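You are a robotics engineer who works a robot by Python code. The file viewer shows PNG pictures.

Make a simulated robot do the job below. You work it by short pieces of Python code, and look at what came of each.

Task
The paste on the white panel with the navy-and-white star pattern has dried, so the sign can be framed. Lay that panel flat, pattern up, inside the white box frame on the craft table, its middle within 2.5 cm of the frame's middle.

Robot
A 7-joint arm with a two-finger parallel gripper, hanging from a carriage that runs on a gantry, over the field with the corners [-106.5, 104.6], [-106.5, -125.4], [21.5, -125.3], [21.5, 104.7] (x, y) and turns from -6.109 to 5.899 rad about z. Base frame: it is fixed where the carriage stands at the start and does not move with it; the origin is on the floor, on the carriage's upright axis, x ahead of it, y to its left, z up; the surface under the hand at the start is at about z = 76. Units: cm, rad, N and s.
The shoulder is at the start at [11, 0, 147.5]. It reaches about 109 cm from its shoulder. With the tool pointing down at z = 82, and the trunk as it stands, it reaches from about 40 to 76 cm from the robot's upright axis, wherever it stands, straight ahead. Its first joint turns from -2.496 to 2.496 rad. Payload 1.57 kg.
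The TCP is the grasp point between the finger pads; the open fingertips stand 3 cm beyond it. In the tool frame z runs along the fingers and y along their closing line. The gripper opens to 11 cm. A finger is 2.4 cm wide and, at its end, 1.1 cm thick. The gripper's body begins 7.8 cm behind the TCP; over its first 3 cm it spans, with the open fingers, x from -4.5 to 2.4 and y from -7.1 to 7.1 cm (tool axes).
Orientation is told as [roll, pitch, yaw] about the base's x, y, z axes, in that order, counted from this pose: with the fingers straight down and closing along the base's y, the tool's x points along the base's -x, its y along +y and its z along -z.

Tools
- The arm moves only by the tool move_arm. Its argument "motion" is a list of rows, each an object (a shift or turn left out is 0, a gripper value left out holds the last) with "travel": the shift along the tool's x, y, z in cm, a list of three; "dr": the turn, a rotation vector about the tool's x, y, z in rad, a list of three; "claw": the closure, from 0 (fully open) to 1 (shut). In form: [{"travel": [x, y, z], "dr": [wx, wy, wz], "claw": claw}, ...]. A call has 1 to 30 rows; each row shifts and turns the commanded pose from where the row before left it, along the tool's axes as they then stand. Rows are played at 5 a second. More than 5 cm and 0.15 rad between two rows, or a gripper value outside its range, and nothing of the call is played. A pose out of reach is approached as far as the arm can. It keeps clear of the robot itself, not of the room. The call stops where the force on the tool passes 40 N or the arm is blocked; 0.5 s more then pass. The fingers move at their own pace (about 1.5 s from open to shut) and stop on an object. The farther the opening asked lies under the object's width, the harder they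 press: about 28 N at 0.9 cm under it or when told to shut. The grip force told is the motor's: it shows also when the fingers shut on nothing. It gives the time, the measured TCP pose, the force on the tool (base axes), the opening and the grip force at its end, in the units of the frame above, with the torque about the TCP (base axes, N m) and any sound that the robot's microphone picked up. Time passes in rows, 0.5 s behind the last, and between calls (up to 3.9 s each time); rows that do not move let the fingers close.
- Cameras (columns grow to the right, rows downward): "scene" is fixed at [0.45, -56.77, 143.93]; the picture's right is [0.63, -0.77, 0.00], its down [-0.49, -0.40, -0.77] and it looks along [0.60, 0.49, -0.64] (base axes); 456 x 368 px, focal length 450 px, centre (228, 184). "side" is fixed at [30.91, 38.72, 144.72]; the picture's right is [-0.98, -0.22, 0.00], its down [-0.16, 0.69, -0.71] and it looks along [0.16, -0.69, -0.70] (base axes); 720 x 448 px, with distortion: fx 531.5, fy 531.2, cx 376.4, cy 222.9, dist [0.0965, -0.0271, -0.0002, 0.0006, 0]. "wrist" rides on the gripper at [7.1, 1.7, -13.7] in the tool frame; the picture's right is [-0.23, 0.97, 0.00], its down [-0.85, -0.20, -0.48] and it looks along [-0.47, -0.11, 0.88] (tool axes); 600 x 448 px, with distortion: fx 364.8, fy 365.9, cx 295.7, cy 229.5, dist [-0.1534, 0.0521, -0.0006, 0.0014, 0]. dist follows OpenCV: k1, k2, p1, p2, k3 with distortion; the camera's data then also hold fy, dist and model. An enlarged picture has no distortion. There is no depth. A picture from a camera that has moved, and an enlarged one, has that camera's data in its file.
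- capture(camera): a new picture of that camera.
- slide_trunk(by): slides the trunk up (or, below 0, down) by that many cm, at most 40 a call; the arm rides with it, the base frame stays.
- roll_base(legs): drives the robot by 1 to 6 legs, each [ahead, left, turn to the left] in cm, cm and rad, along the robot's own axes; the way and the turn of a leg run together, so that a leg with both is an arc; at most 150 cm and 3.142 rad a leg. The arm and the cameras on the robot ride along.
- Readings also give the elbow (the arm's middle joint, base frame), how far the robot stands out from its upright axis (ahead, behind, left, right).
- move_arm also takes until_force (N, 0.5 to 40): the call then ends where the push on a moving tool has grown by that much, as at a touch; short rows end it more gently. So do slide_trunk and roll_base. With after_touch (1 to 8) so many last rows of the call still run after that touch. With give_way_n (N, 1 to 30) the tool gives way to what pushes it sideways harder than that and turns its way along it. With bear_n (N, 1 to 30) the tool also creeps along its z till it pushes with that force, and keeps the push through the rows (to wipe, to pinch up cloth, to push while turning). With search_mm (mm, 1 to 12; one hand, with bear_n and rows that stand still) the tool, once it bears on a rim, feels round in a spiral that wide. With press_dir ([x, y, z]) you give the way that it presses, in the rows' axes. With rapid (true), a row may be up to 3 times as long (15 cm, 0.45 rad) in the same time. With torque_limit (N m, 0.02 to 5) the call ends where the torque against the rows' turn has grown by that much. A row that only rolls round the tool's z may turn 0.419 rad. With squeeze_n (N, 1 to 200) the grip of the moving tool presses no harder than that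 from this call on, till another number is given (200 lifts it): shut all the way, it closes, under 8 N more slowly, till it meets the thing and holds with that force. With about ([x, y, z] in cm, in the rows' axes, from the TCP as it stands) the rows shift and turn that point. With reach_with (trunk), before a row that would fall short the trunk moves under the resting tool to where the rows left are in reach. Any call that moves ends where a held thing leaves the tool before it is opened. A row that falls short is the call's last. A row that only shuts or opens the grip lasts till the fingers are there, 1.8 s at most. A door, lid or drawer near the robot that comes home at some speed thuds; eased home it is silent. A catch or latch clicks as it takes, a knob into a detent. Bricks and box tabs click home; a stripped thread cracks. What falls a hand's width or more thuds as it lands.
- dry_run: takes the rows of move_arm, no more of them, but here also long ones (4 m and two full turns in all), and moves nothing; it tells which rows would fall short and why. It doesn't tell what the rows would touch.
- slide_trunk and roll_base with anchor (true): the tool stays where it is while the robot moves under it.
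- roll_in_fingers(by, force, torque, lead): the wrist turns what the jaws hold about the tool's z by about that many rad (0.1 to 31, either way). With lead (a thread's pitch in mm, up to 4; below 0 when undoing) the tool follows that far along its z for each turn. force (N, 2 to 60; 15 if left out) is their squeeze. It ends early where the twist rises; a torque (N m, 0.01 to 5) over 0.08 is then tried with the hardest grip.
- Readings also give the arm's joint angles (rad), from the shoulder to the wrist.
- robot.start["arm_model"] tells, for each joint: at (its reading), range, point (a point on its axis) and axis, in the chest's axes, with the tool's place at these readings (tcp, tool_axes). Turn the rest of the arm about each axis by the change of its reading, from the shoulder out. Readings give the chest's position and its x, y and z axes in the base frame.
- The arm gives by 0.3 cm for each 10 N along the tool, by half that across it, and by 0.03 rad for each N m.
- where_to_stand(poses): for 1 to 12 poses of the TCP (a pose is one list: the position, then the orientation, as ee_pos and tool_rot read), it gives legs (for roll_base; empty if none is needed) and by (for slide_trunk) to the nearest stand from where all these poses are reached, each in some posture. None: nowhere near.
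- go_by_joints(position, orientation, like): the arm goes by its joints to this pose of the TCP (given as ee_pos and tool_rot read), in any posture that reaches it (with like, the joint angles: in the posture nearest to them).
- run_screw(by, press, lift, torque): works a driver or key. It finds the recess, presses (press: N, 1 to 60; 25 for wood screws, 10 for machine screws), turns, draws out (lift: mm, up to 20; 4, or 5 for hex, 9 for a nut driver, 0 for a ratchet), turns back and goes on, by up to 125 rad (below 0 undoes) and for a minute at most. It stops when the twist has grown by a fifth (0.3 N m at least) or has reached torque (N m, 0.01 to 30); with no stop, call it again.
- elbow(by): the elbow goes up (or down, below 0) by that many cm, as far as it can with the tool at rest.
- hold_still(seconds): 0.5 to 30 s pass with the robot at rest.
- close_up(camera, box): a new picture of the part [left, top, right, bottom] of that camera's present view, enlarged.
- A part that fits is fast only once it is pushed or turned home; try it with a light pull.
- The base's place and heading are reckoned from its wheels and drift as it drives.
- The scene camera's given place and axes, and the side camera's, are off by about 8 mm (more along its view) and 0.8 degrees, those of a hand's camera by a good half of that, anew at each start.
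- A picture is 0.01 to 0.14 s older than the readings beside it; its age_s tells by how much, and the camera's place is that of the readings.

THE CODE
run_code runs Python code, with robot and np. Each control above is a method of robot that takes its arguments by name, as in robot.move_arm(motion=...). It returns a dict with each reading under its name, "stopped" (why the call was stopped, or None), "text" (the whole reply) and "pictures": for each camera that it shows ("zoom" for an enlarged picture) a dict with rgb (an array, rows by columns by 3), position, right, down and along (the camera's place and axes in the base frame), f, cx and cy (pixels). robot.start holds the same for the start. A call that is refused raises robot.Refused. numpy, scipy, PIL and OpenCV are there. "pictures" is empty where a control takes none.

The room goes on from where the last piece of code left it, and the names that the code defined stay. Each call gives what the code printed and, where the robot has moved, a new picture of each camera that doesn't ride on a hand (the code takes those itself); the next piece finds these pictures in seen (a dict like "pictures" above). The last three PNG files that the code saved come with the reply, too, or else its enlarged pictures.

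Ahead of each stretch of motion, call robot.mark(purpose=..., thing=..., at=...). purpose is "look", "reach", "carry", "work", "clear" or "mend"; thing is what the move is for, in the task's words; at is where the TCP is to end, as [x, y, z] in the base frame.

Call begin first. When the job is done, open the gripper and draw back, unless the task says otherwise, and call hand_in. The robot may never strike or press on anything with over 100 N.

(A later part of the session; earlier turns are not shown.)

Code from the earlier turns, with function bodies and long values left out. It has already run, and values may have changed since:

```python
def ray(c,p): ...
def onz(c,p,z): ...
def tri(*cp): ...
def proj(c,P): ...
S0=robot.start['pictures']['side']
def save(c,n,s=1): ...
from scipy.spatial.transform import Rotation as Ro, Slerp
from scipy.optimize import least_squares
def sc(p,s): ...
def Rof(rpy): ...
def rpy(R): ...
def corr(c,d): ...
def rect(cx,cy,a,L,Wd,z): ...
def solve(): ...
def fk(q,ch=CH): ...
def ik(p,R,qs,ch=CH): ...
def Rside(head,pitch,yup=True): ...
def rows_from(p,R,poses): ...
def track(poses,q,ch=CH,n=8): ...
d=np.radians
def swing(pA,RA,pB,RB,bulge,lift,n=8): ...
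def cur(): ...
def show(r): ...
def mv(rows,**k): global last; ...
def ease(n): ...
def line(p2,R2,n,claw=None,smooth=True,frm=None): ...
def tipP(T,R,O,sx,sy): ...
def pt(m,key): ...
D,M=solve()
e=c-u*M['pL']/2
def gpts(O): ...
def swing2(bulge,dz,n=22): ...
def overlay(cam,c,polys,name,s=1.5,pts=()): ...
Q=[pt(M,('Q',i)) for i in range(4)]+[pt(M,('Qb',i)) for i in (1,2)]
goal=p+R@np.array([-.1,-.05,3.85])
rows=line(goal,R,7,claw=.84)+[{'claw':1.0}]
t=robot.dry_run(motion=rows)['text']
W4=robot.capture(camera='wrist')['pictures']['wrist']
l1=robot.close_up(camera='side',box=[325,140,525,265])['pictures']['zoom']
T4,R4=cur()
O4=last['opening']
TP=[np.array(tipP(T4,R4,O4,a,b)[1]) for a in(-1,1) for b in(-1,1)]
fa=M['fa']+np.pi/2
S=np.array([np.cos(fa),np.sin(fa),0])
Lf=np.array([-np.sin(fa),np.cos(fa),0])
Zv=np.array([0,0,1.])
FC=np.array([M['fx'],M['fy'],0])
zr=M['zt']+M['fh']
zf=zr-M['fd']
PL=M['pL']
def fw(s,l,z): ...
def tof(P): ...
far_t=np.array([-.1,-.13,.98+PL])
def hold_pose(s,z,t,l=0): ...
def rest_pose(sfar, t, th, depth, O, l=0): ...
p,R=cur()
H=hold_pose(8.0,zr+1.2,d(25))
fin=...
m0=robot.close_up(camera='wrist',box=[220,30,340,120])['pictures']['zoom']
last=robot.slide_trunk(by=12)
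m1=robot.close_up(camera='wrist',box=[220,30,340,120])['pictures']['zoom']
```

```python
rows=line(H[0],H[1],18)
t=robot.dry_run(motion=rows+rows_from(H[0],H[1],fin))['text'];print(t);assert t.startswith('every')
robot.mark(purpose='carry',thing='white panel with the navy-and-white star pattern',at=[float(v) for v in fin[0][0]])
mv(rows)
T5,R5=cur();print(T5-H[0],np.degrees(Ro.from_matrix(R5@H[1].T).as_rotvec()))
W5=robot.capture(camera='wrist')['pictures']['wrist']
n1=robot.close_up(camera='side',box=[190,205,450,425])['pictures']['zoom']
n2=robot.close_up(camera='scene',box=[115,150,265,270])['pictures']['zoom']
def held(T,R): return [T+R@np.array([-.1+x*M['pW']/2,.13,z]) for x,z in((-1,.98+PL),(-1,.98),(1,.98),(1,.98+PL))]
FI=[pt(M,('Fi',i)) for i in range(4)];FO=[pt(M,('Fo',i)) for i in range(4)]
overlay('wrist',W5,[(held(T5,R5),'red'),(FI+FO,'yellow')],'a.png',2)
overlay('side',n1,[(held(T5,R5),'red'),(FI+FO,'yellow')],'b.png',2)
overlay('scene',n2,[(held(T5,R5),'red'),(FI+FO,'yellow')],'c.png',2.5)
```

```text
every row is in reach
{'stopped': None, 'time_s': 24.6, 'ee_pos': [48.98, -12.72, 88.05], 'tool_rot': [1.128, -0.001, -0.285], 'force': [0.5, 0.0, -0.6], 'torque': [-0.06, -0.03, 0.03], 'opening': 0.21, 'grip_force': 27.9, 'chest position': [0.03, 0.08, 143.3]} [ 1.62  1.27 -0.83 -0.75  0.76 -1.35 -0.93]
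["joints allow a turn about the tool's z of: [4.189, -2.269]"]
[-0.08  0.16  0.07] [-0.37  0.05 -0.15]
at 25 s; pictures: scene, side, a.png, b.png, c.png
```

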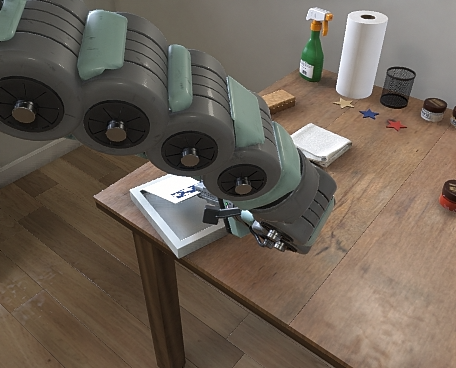

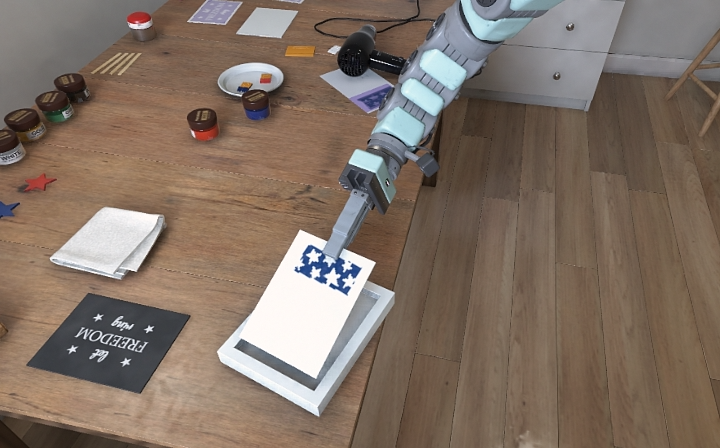

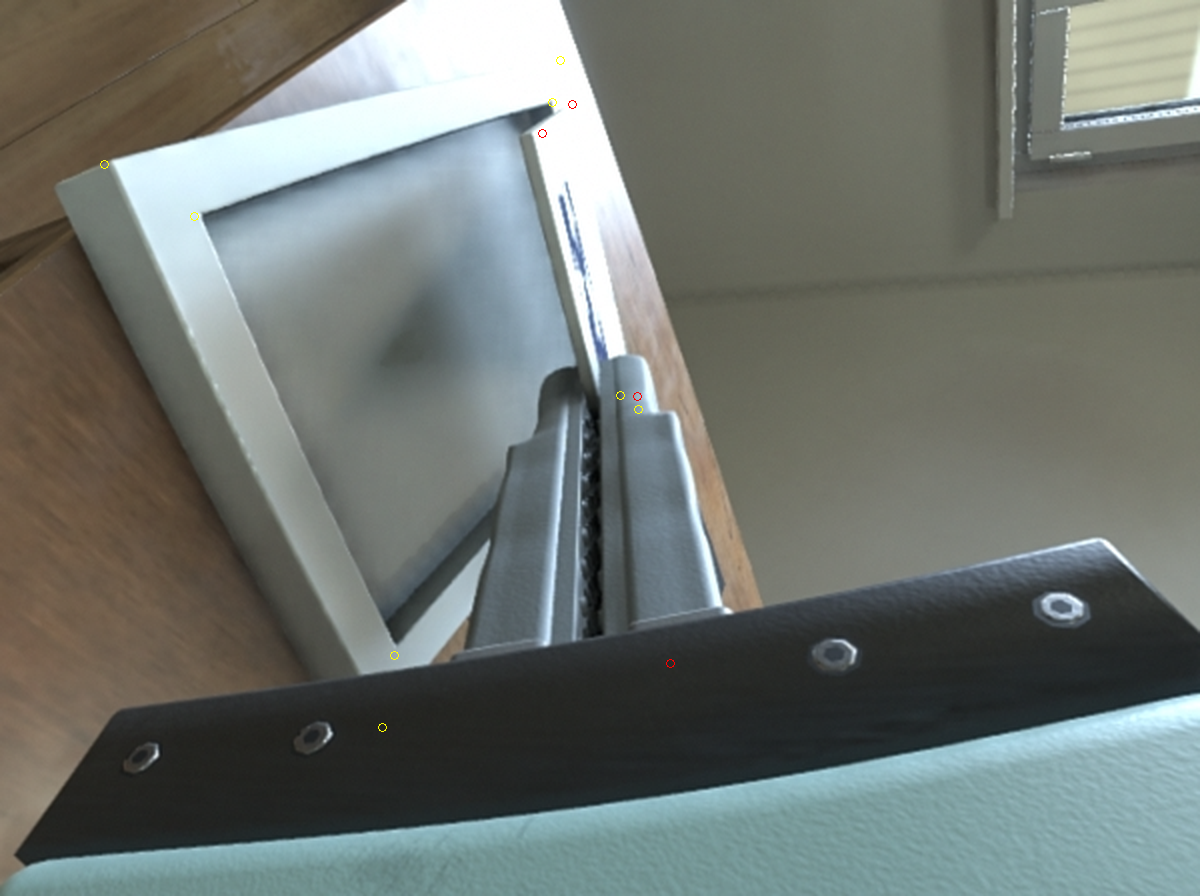

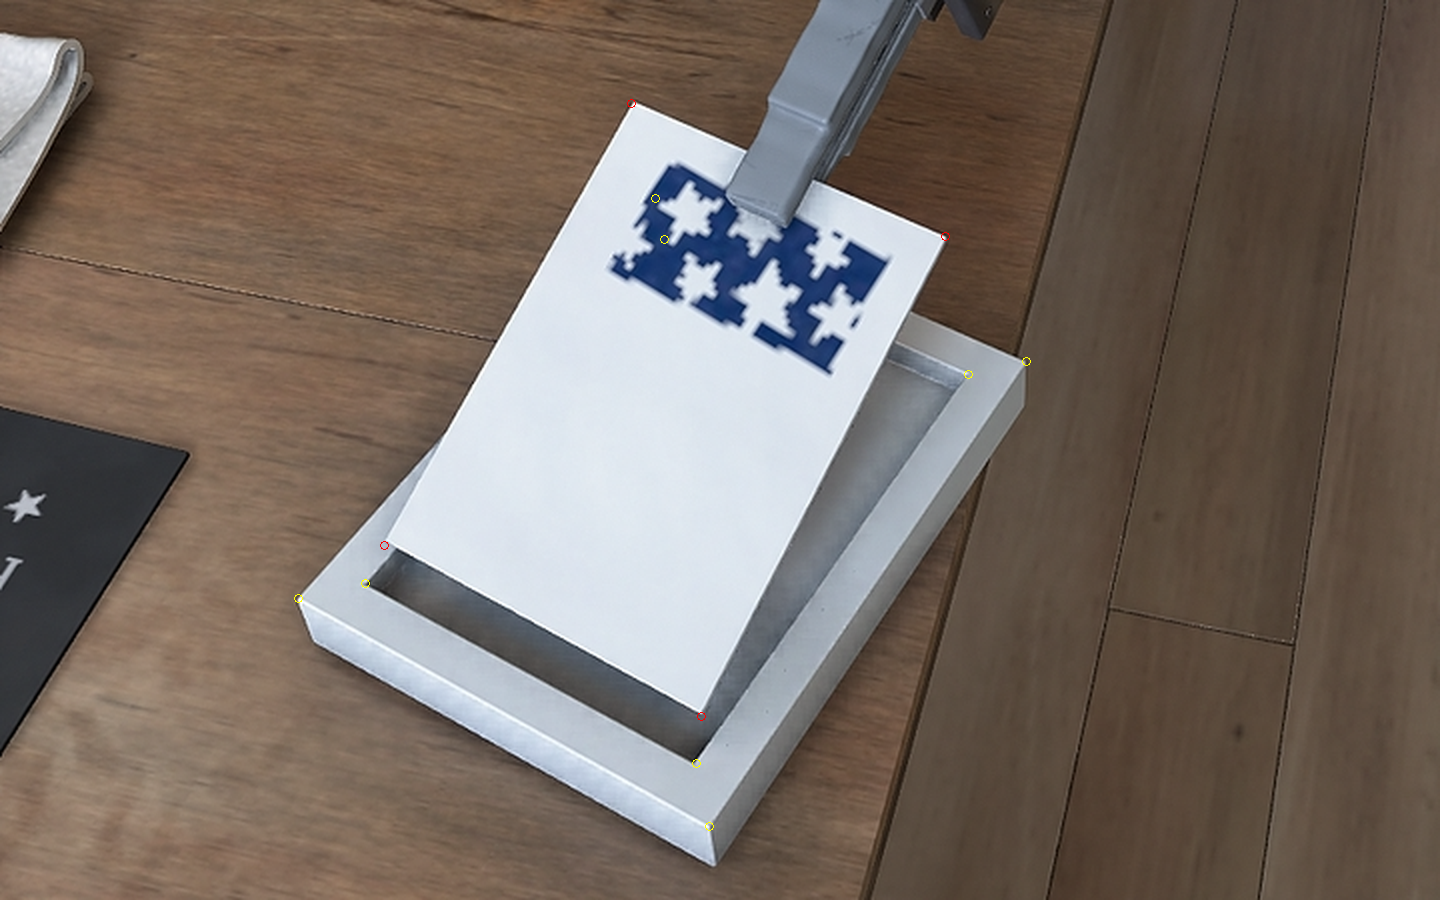

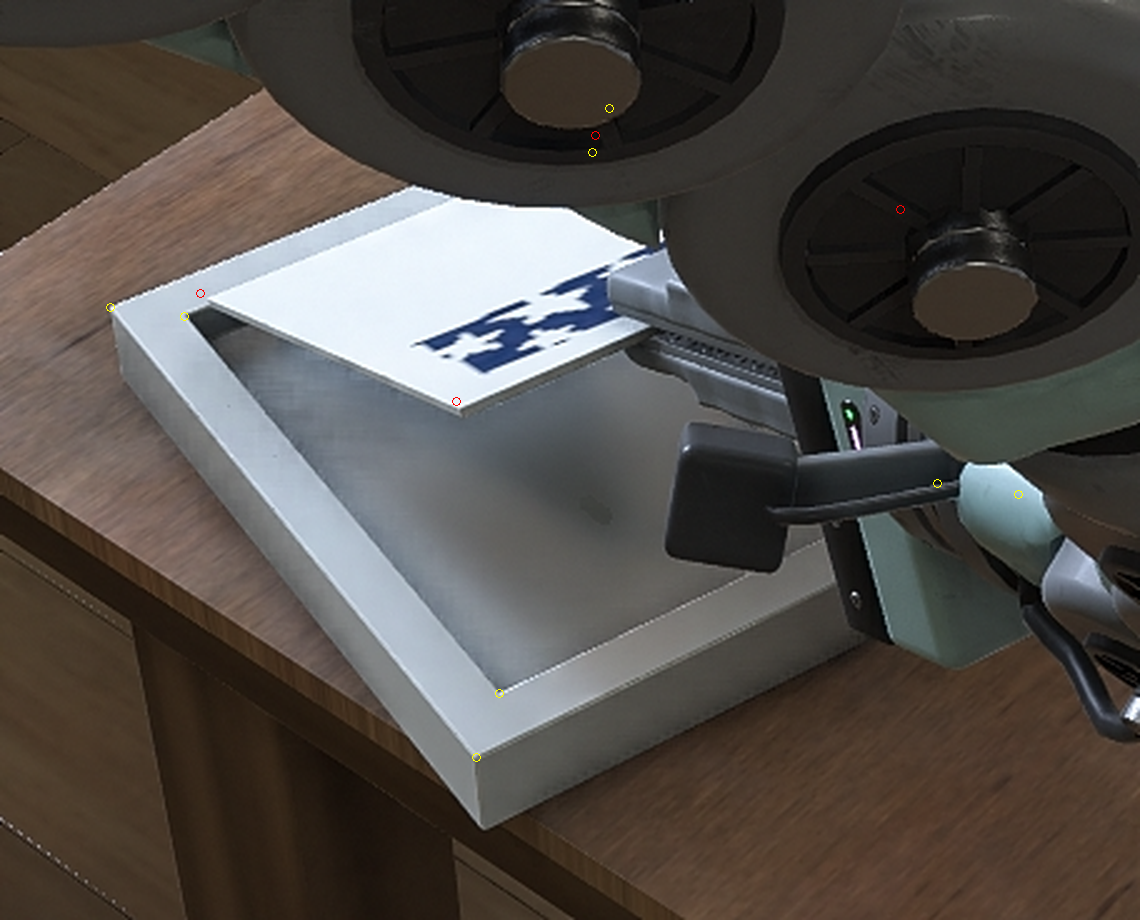

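```python
def fitpanel(ob,T,R,verbose=True,wr=.012):
    # returns the 'effective' tool pose that explains the panel's corners
    def pose(x): return T+x[:3],Ro.from_rotvec(x[3:]).as_matrix()@R
    def res(x):
        C=held(*pose(x));r=list(x[:3]/.5)+list(x[3:]/wr)
        for cam,c,i,p in ob:
            cc=corr(c,D[cam]);r+=list((proj(cc,C[i])-p)/c['f']*np.linalg.norm(C[i]-cc['position'])/.05)
        return r
    s=least_squares(res,np.zeros(6))
    print('offset',s.x[:3],np.degrees(s.x[3:]),'res',s.fun[6:]);print(tof(held(*pose(s.x))))
    return pose(s.x)
ob=[('side',n1,i,sc(p_,2)) for i,p_ in enumerate([(387,543),(634,101.5),(946,236.5),(702.5,713.5)])]+[('scene',n2,2,sc((461,407),2.5)),('scene',n2,3,sc((207,299),2.5))]
Te,Re=fitpanel(ob,T5,R5)
print(M['fL']/2,M['fW']/2,zr,zf)
for c_,cam,pp_,s_ in ((n1,'side',[(969,375),(696,761),(366,584)],2),(n2,'scene',[(499,694),(186,315)],2.5)):
    print(tof([onz(corr(c_,D[cam]),sc(x,s_),zr) for x in pp_]))
o1=robot.close_up(camera='side',box=[213,325,343,406])['pictures']['zoom'];save(o1,'a.png',2)
o2=robot.close_up(camera='scene',box=[125,165,201,226])['pictures']['zoom'];save(o2,'b.png',2)
```

```text
offset [-0.01 -0.15 -0.1 ] [-0.22 -0.01 -0.16] res [-0.22 -0.51 -0.12  0.61  0.16 -0.22  0.13  0.1   0.02 -0.13 -0.11  0.12]
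[[ 7.98 -6.64 80.01]
 [-8.01 -6.54 87.66]
 [-7.94  6.69 87.63]
 [ 8.06  6.59 79.98]]
9.11998319802973 6.945357741109006 78.754979462589 77.46489286247376
[[-9.1   6.96 78.75]
 [ 9.05  6.88 78.75]
 [ 9.12 -6.91 78.75]]
[[-9.13  6.97 78.75]
 [ 9.16  6.87 78.75]]
at 25 s; pictures: a.png, b.png
```

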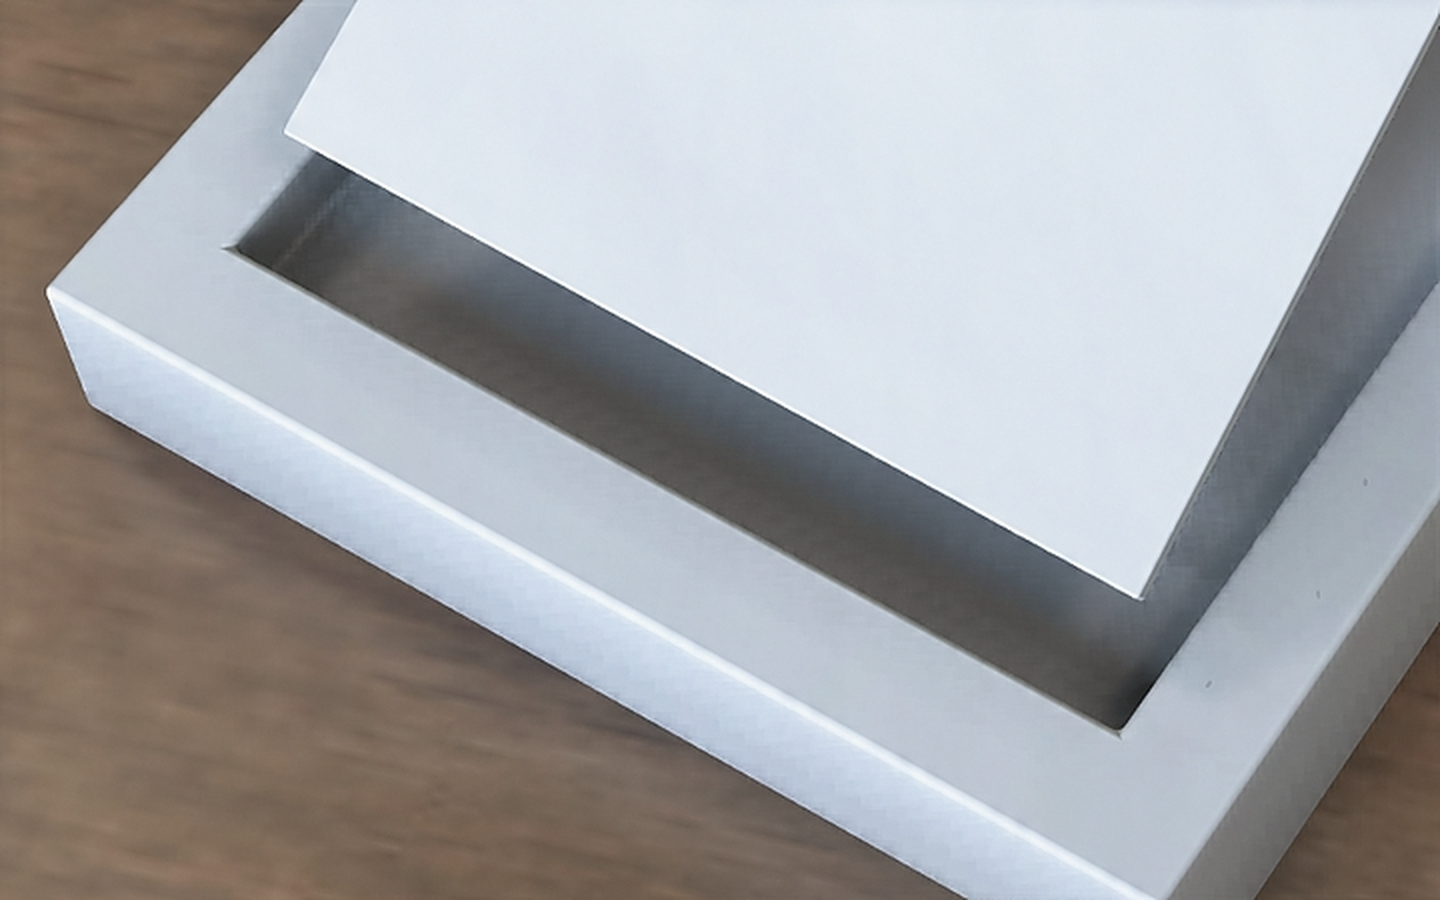

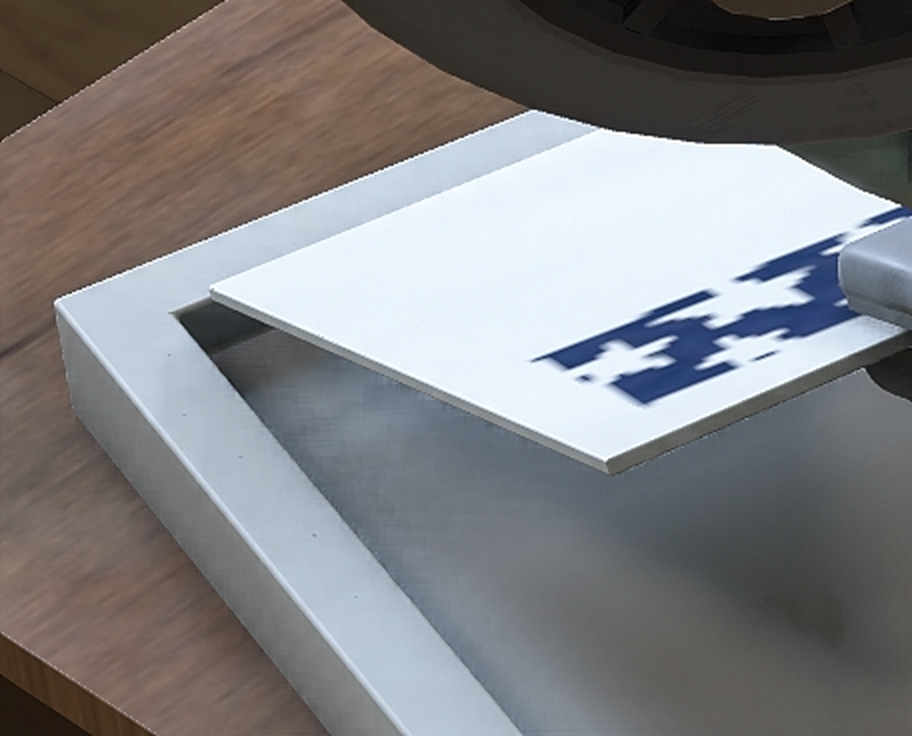

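```python
Rg=Ro.from_rotvec([0,0,d(.2)]).as_matrix()@Re
ft=np.array([-.1,.13,.98+PL])
Tg=fw(8.9,0,zf+.28)-Rg@ft
print(tof(held(Tg,Rg)),Tg-Te)
robot.mark(purpose='carry',thing='white panel with the navy-and-white star pattern',at=[float(v) for v in Tg])
mv(line(Tg,Rg,8,frm=(Te,Re)),until_force=3.5)
T6,R6=cur();print(T6-T5)
n1=robot.close_up(camera='side',box=[190,205,450,425])['pictures']['zoom']
o1=robot.close_up(camera='side',box=[213,325,343,406])['pictures']['zoom']
o2=robot.close_up(camera='scene',box=[125,165,201,226])['pictures']['zoom']
overlay('side',o1,[(held(Tg,Rg),'red')],'a.png',1.5)
overlay('side',n1,[(held(Tg,Rg),'red'),(FI+FO,'yellow')],'b.png',2)
overlay('scene',o2,[(held(Tg,Rg),'red'),(FI+FO,'yellow')],'c.png',2)
```

```text
[[ 8.89 -6.61 77.76]
 [-7.1  -6.57 85.41]
 [-7.08  6.66 85.38]
 [ 8.91  6.61 77.73]] [ 0.28  0.84 -2.25]
{'stopped': None, 'time_s': 26.7, 'ee_pos': [49.49, -11.95, 85.68], 'tool_rot': [1.13, -0.002, -0.276], 'force': [-0.2, 0.2, -1.4], 'torque': [-0.01, 0.0, -0.02], 'opening': 0.21, 'grip_force': 27.8, 'chest position': [0.03, 0.08, 143.3]} [ 1.56  1.19 -0.75 -0.68  0.7  -1.36 -0.92]
["joints allow a turn about the tool's z of: [4.189, -2.269]"]
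[ 0.51  0.77 -2.37]
at 27 s; pictures: scene, side, a.png, b.png, c.png
```

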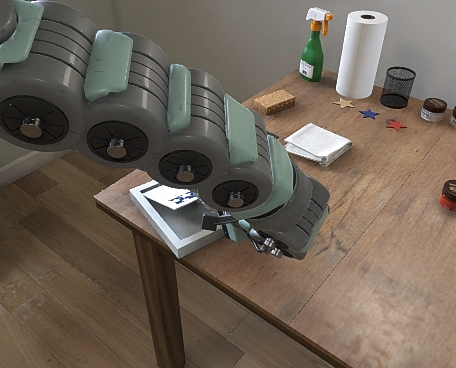

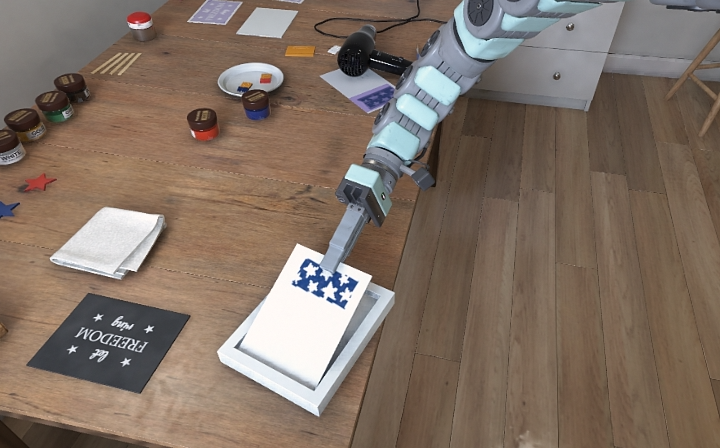

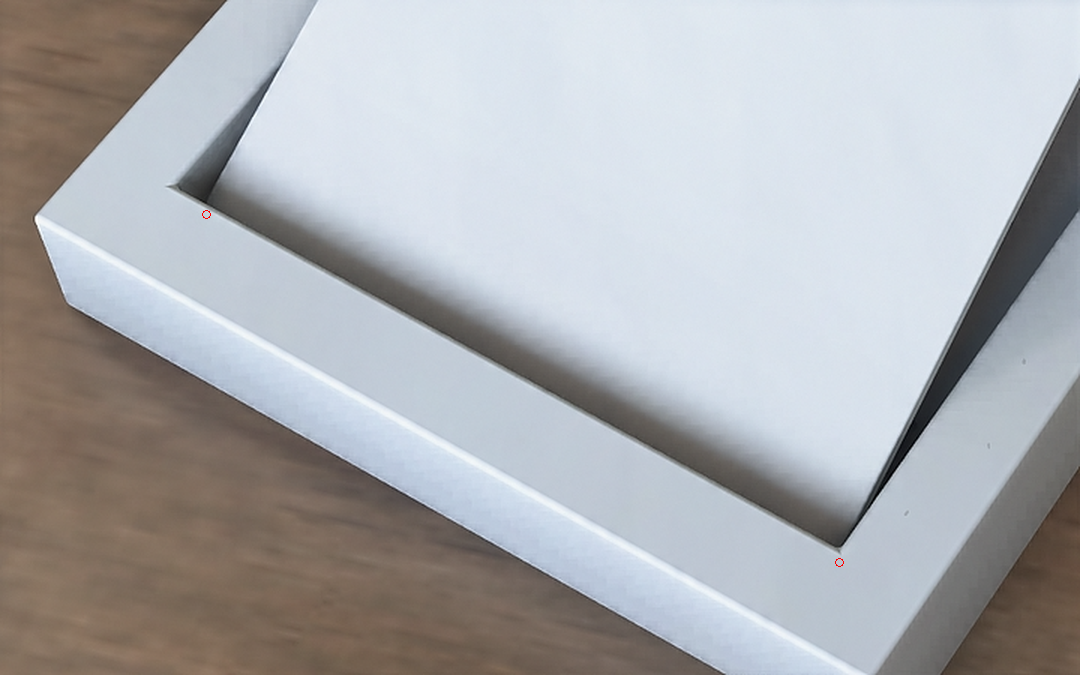

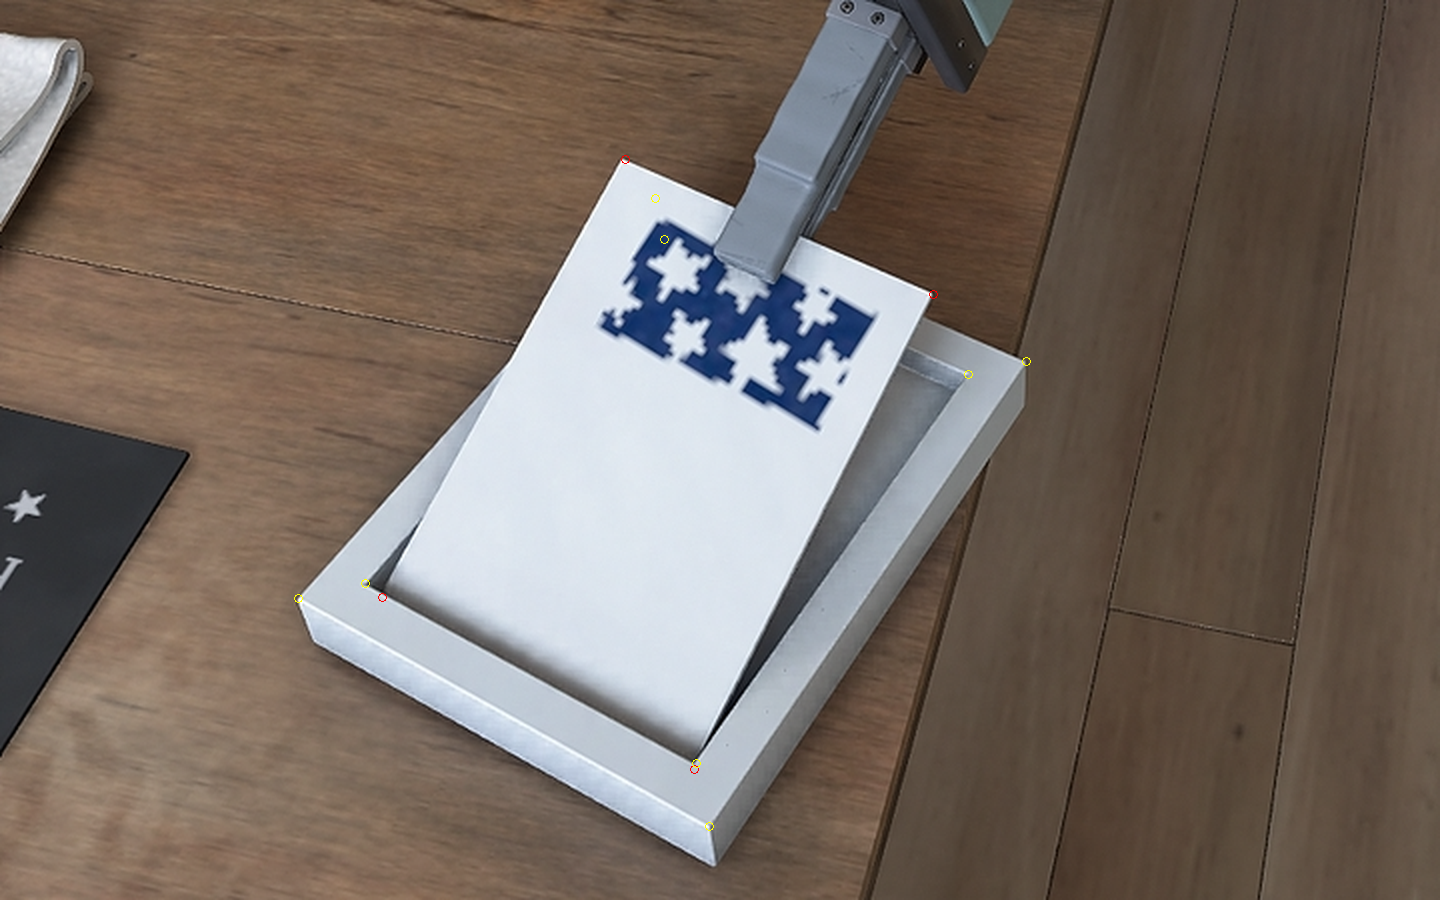

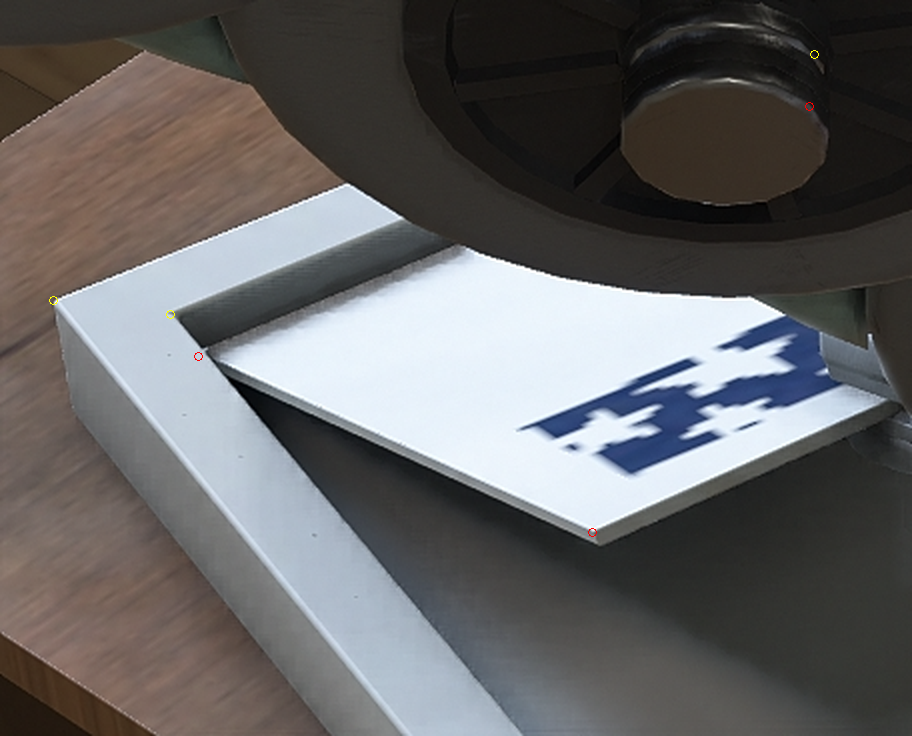

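```python
ob=[('side',n1,1,sc((624,159.5),2)),('side',n1,2,sc((932,294),2)),('scene',o2,2,sc((597,535),2)),('scene',o2,3,sc((203,355),2))]
Te,Re=fitpanel(ob,Tg,Rg)
OP=3.0
th0=np.arcsin(-Rg[2,2]);t0=th0-np.arcsin((OP/2-.13)/PL);print(np.degrees([th0,t0]))
st=rest_pose(8.79,t0,th0,1.97,OP);print(st[0]-Tg,np.degrees(Ro.from_matrix(st[1]@Rg.T).as_rotvec()))
P=[rest_pose(8.79+.22*s,t0+(d(13.2)-t0)*s,th0+(d(47)-th0)*s,1.97,OP,l=.03*s) for s in ease(11)]
def lowf(T,R,O=OP): return tof([T+R@np.array([0,-O/2-t,z]) for t,z in((0,3),(1.1,3),(1.6,-.3))])
print(lowf(*P[-1]), min((a+gpts(OP)@B.T)[:,2].min() for a,B in P))
rows=[{'claw':1-OP/11.02}]+rows_from(Tg,Rg,P)
t=robot.dry_run(motion=rows)['text'];print(t);assert t.startswith('every')
robot.mark(purpose='carry',thing='white panel with the navy-and-white star pattern',at=[float(v) for v in P[-1][0]])
mv(rows)
Tg,Rg=P[-1]
T7,R7=cur();print(T7-Tg,np.degrees(Ro.from_matrix(R7@Rg.T).as_rotvec()))
def tilted(sfar,t,l=0):
    return [fw(sfar-k*PL*np.cos(t)+M['pt']*np.sin(t),l+x*M['pW']/2,zf+k*PL*np.sin(t)+M['pt']*np.cos(t)) for x,k in((-1,0),(-1,1),(1,1),(1,0))]
n1=robot.close_up(camera='side',box=[190,225,450,425])['pictures']['zoom']
o2=robot.close_up(camera='scene',box=[120,160,250,265])['pictures']['zoom']
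W7=robot.capture(camera='wrist')['pictures']['wrist']
TP=[np.array(tipP(Tg,Rg,OP,a,b)[1]) for a in(-1,1) for b in(-1,1)]
overlay('wrist',W7,[(tilted(9.01,d(13.2)),'red'),(FI,'yellow')],'a.png',1.5)
overlay('side',n1,[(tilted(9.01,d(13.2)),'red'),(FI+FO,'yellow'),(TP,'cyan')],'b.png',2)
overlay('scene',o2,[(tilted(9.01,d(13.2)),'red'),(FI+FO,'yellow'),(TP,'cyan')],'c.png',2.5)
```

```text
offset [ 0.07 -0.04 -0.05] [ 0.12 -0.08 -0.01] res [ 0.09 -0.06  0.07  0.17  0.19 -0.21 -0.06  0.07]
[[ 8.88 -6.71 77.75]
 [-7.13 -6.65 85.37]
 [-7.1   6.58 85.33]
 [ 8.91  6.52 77.71]]
[25.58 21.14]
[ 0.05 -0.01 -0.05] [0.04 0.12 0.11]
[[ -6.91   0.13  80.07]
 [ -7.71   0.13  79.32]
 [-10.33   0.13  81.39]] 79.32243101315626
every row is in reach
{'stopped': None, 'time_s': 30.0, 'ee_pos': [49.37, -11.72, 83.43], 'tool_rot': [0.758, -0.001, -0.278], 'force': [-0.3, -0.4, -0.5], 'torque': [-0.05, 0.01, -0.04], 'opening': 3.02, 'grip_force': 0.2, 'chest position': [0.04, 0.08, 143.3]} [ 1.65  1.45 -1.21 -1.    0.87 -0.89 -0.86]
["joints allow a turn about the tool's z of: [4.014, -2.269]"]
[0.05 0.15 0.14] [ 0.4  -0.17  0.25]
at 30 s; pictures: scene, side, a.png, b.png, c.png
```

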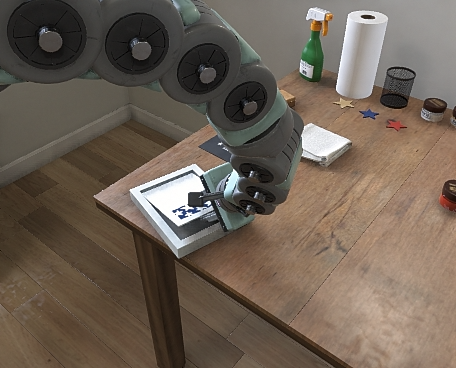

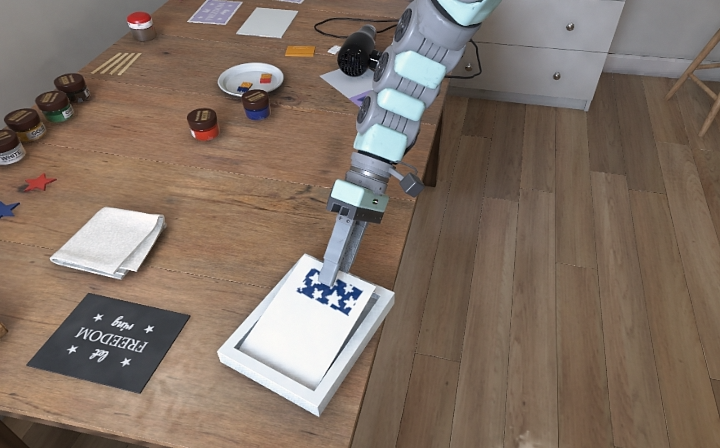

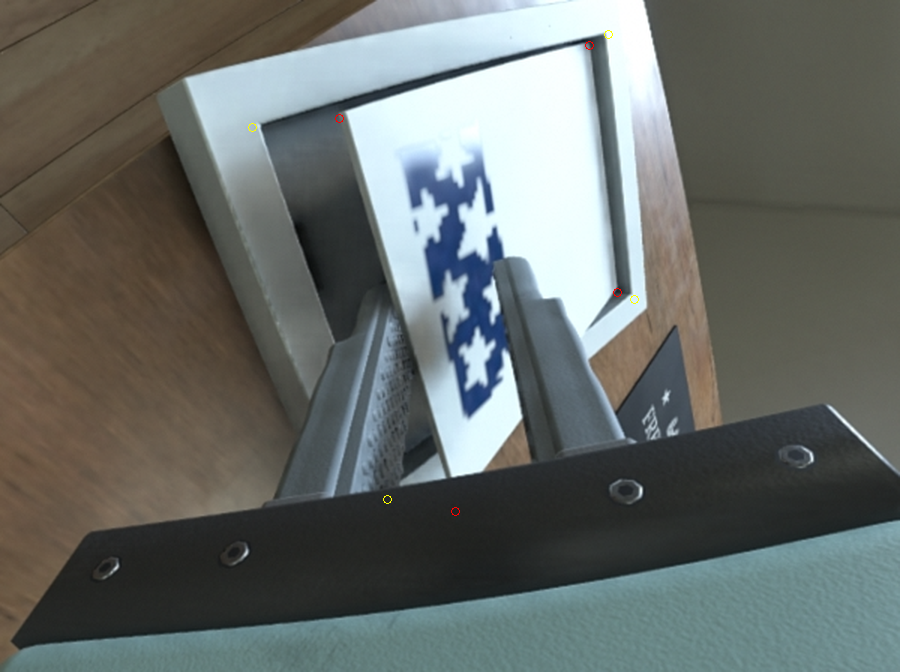

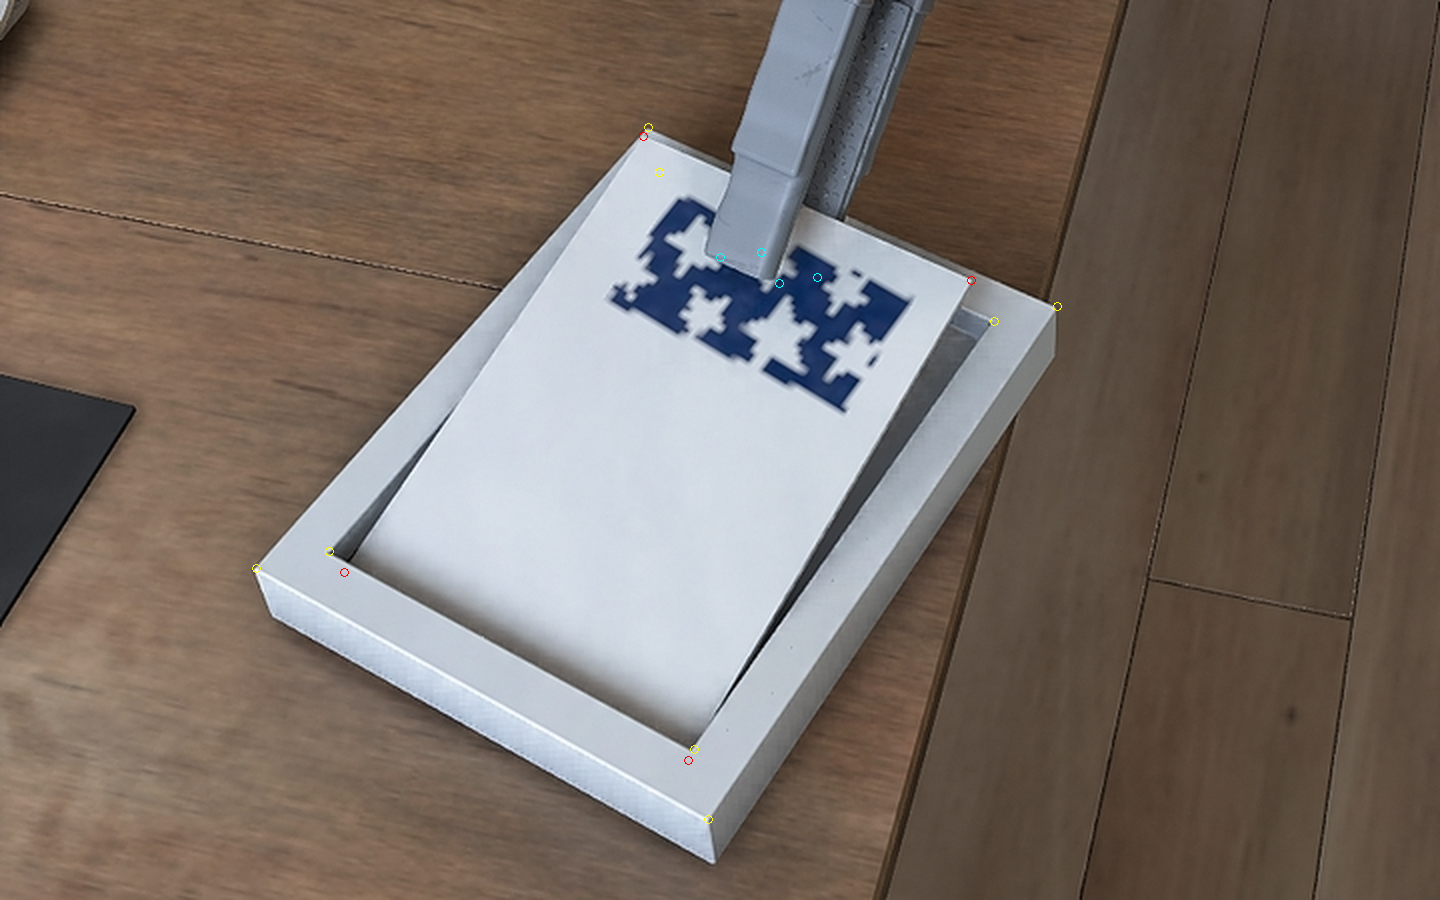

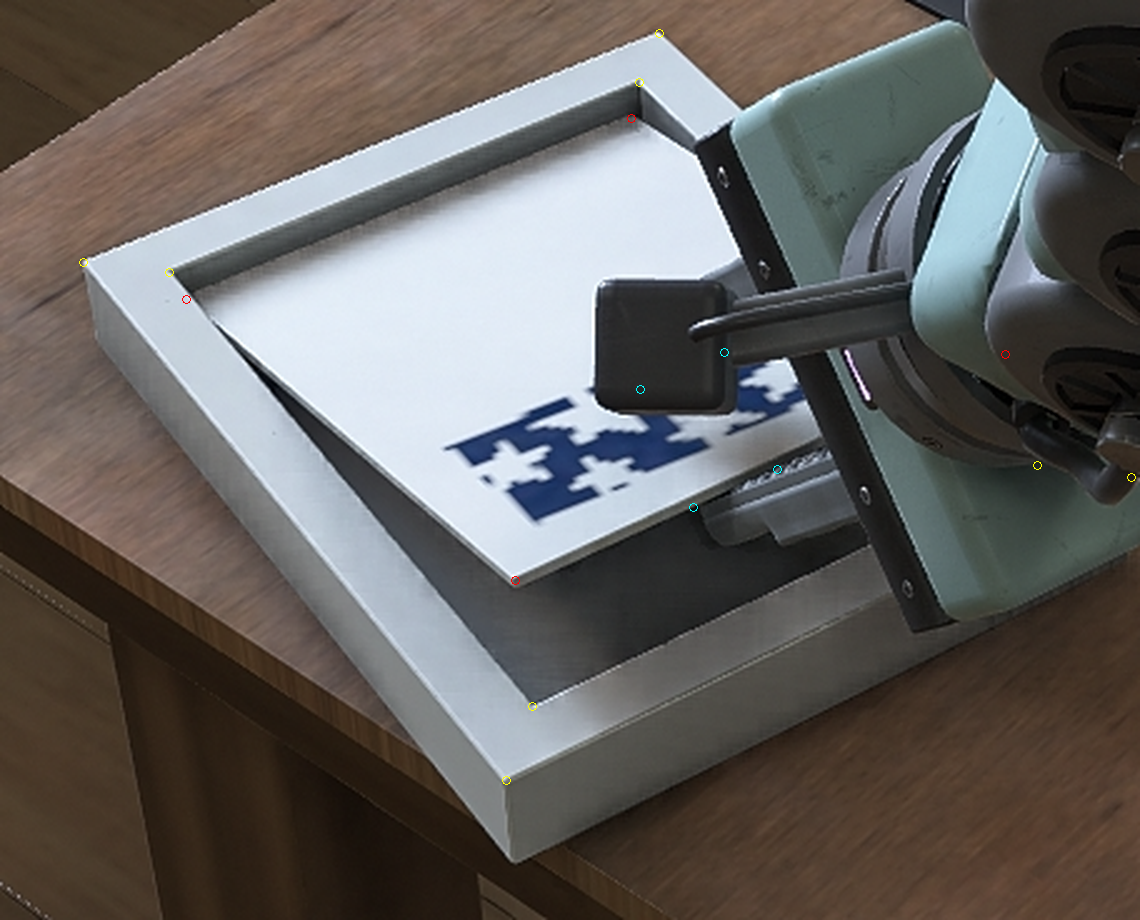

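```python
T8=Tg-S*2.7-Zv*.2
rows=line(T8,Rg,15,frm=(Tg,Rg),smooth=False)
print(lowf(T8,Rg))
t=robot.dry_run(motion=rows)['text'];print(t);assert t.startswith('every')
robot.mark(purpose='clear',thing='white panel with the navy-and-white star pattern',at=[float(v) for v in T8])
mv(rows)
n1=robot.close_up(camera='side',box=[190,225,450,425])['pictures']['zoom']
o2=robot.close_up(camera='scene',box=[120,160,250,265])['pictures']['zoom']
W8=robot.capture(camera='wrist')['pictures']['wrist']
save(W8,'a.png',1.5)
overlay('side',n1,[(tilted(9.0,0),'red'),(FI+FO,'yellow')],'b.png',2)
overlay('scene',o2,[(tilted(9.0,0),'red'),(FI+FO,'yellow')],'c.png',2.5)
```

```text
[[ -9.61   0.13  79.87]
 [-10.41   0.13  79.12]
 [-13.03   0.13  81.19]]
every row is in reach
{'stopped': None, 'time_s': 33.2, 'ee_pos': [48.58, -14.19, 82.92], 'tool_rot': [0.758, -0.001, -0.277], 'force': [0.6, 0.2, 0.4], 'torque': [0.0, -0.01, -0.02], 'opening': 3.0, 'grip_force': 0.1, 'chest position': [0.03, 0.08, 143.3]} [ 1.63  1.45 -1.1  -0.99  0.82 -0.93 -0.88]
["joints allow a turn about the tool's z of: [4.014, -2.443]"]
at 33 s; pictures: scene, side, a.png, b.png, c.png
```

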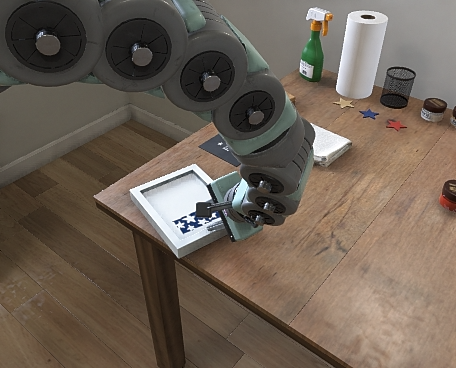

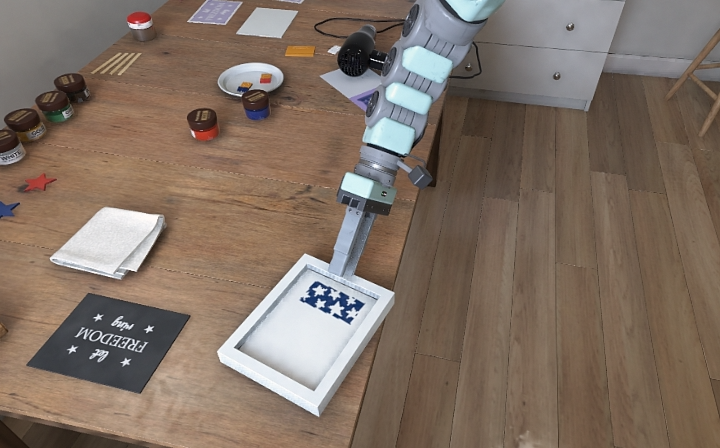

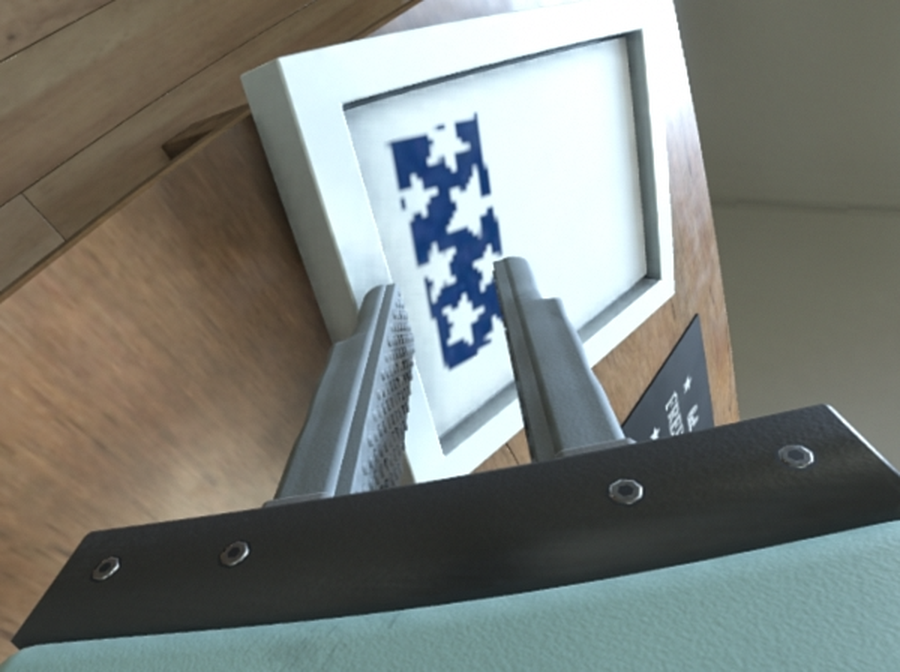

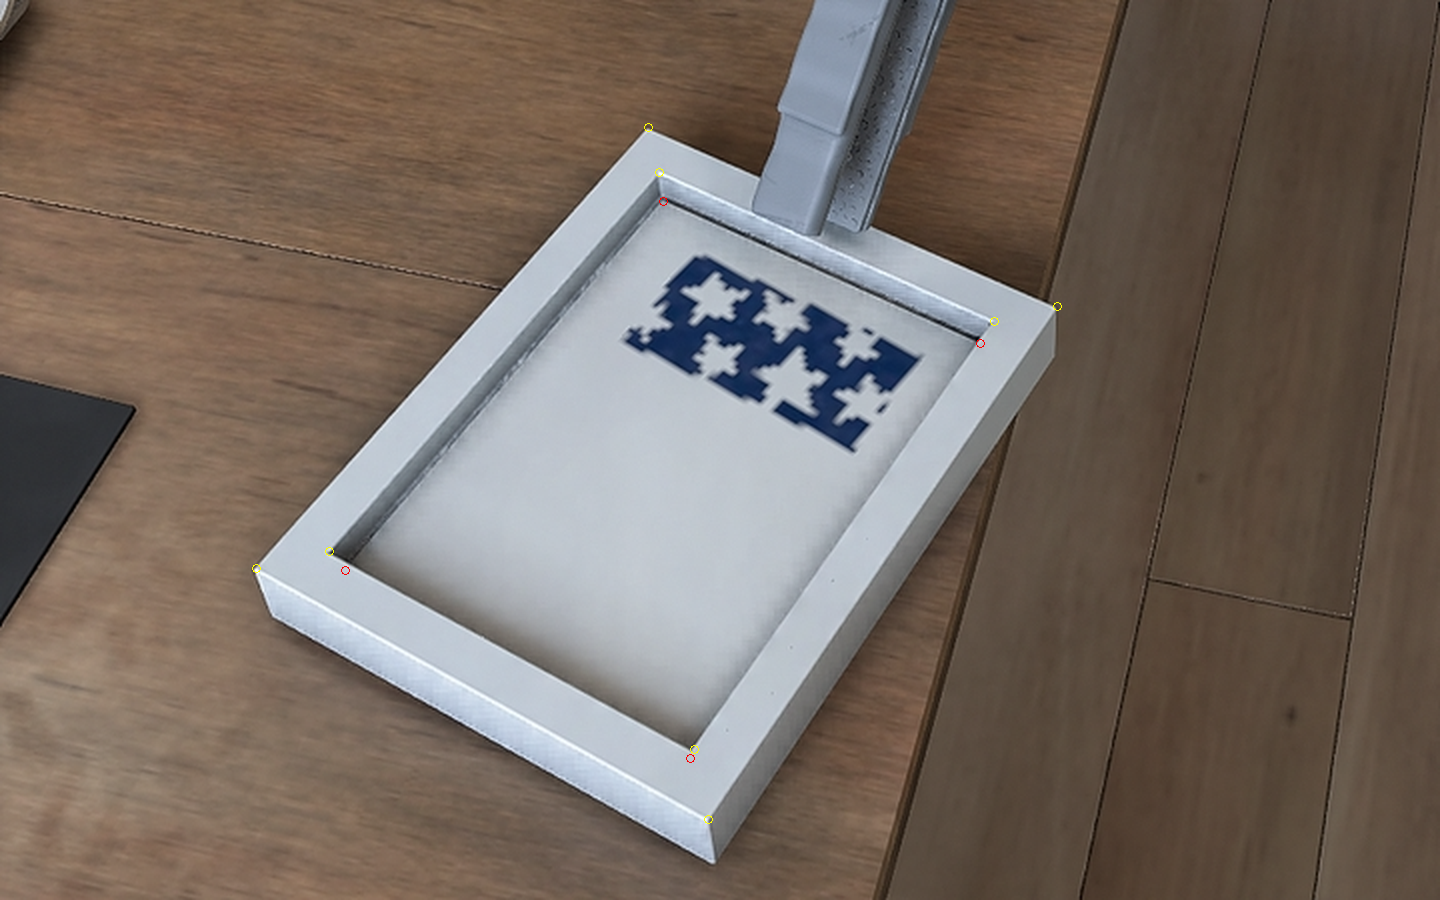

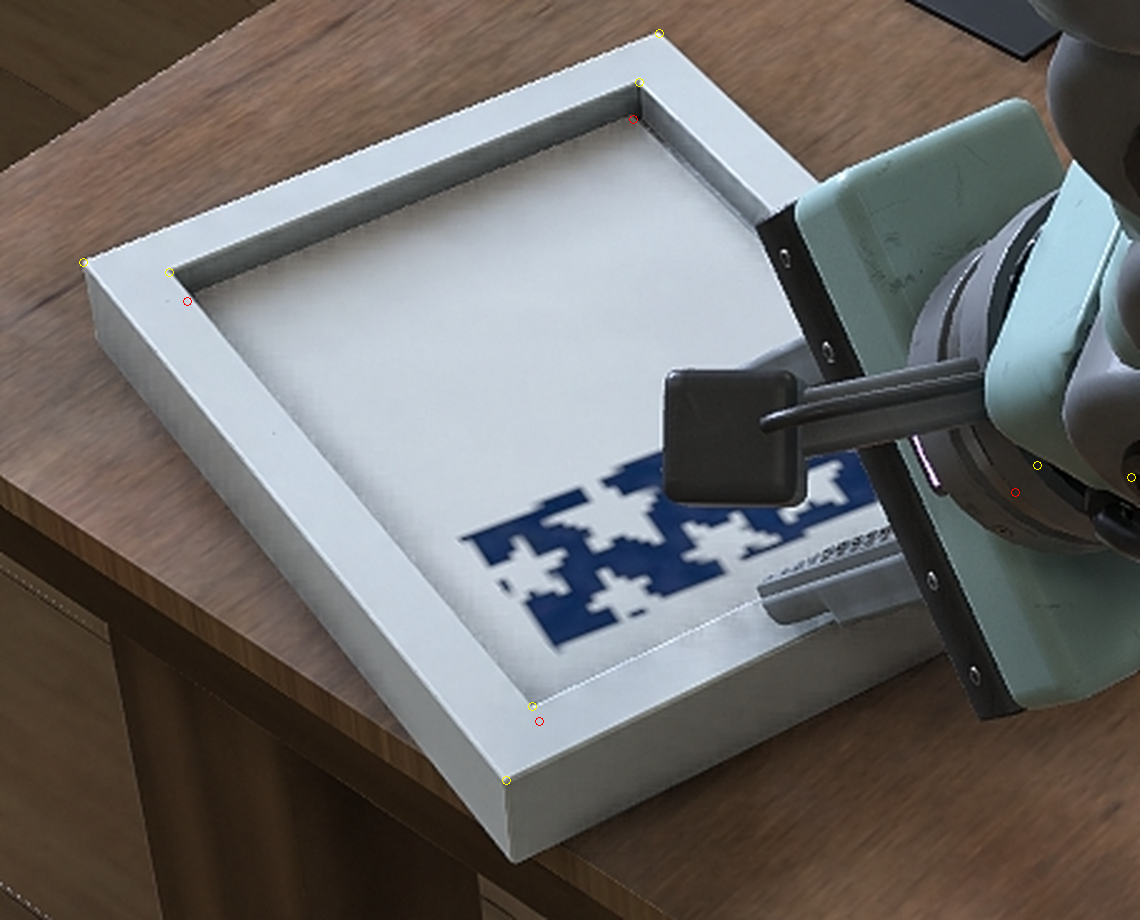

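```python
p,R=cur()
for back,up,pit in ((11,10,47),(11,10,38),(12,8,38),(12,8,30)):
    goal=p-S*back+Zv*up
    rows=line(goal,Rside(fa,d(pit)),10)
    for r in rows[4:]: r['claw']=0.0
    t=robot.dry_run(motion=rows)['text'];print(back,up,pit,t[:120])
    if t.startswith('every'): break
assert t.startswith('every')
robot.mark(purpose='clear',thing='white panel with the navy-and-white star pattern',at=[float(v) for v in goal])
mv(rows)
n1=robot.close_up(camera='side',box=[285,245,405,320])['pictures']['zoom']
overlay('side',n1,[(tilted(9.0,0),'red'),(FI+FO,'yellow')],'a.png',1.5)
sN=robot.capture(camera='side')['pictures']['side']
save(np.abs(sN['rgb'].astype(int)-S0['rgb'].astype(int)).clip(0,255).astype(np.uint8),'b.png',1.5)
```

```text
11 10 47 every row is in reach
{'stopped': None, 'time_s': 35.6, 'ee_pos': [45.8, -24.92, 93.19], 'tool_rot': [0.748, 0.002, -0.283], 'force': [0.5, 0.1, -0.1], 'torque': [0.0, 0.02, 0.02], 'opening': 11.0, 'grip_force': 0.1, 'chest position': [0.01, -0.0, 143.23]} [ 1.8   1.75 -1.23 -0.89  0.94 -1.25 -0.87]
["joints allow a turn about the tool's z of: [4.014, -2.094]"]
at 36 s; pictures: scene, side, a.png, b.png
```

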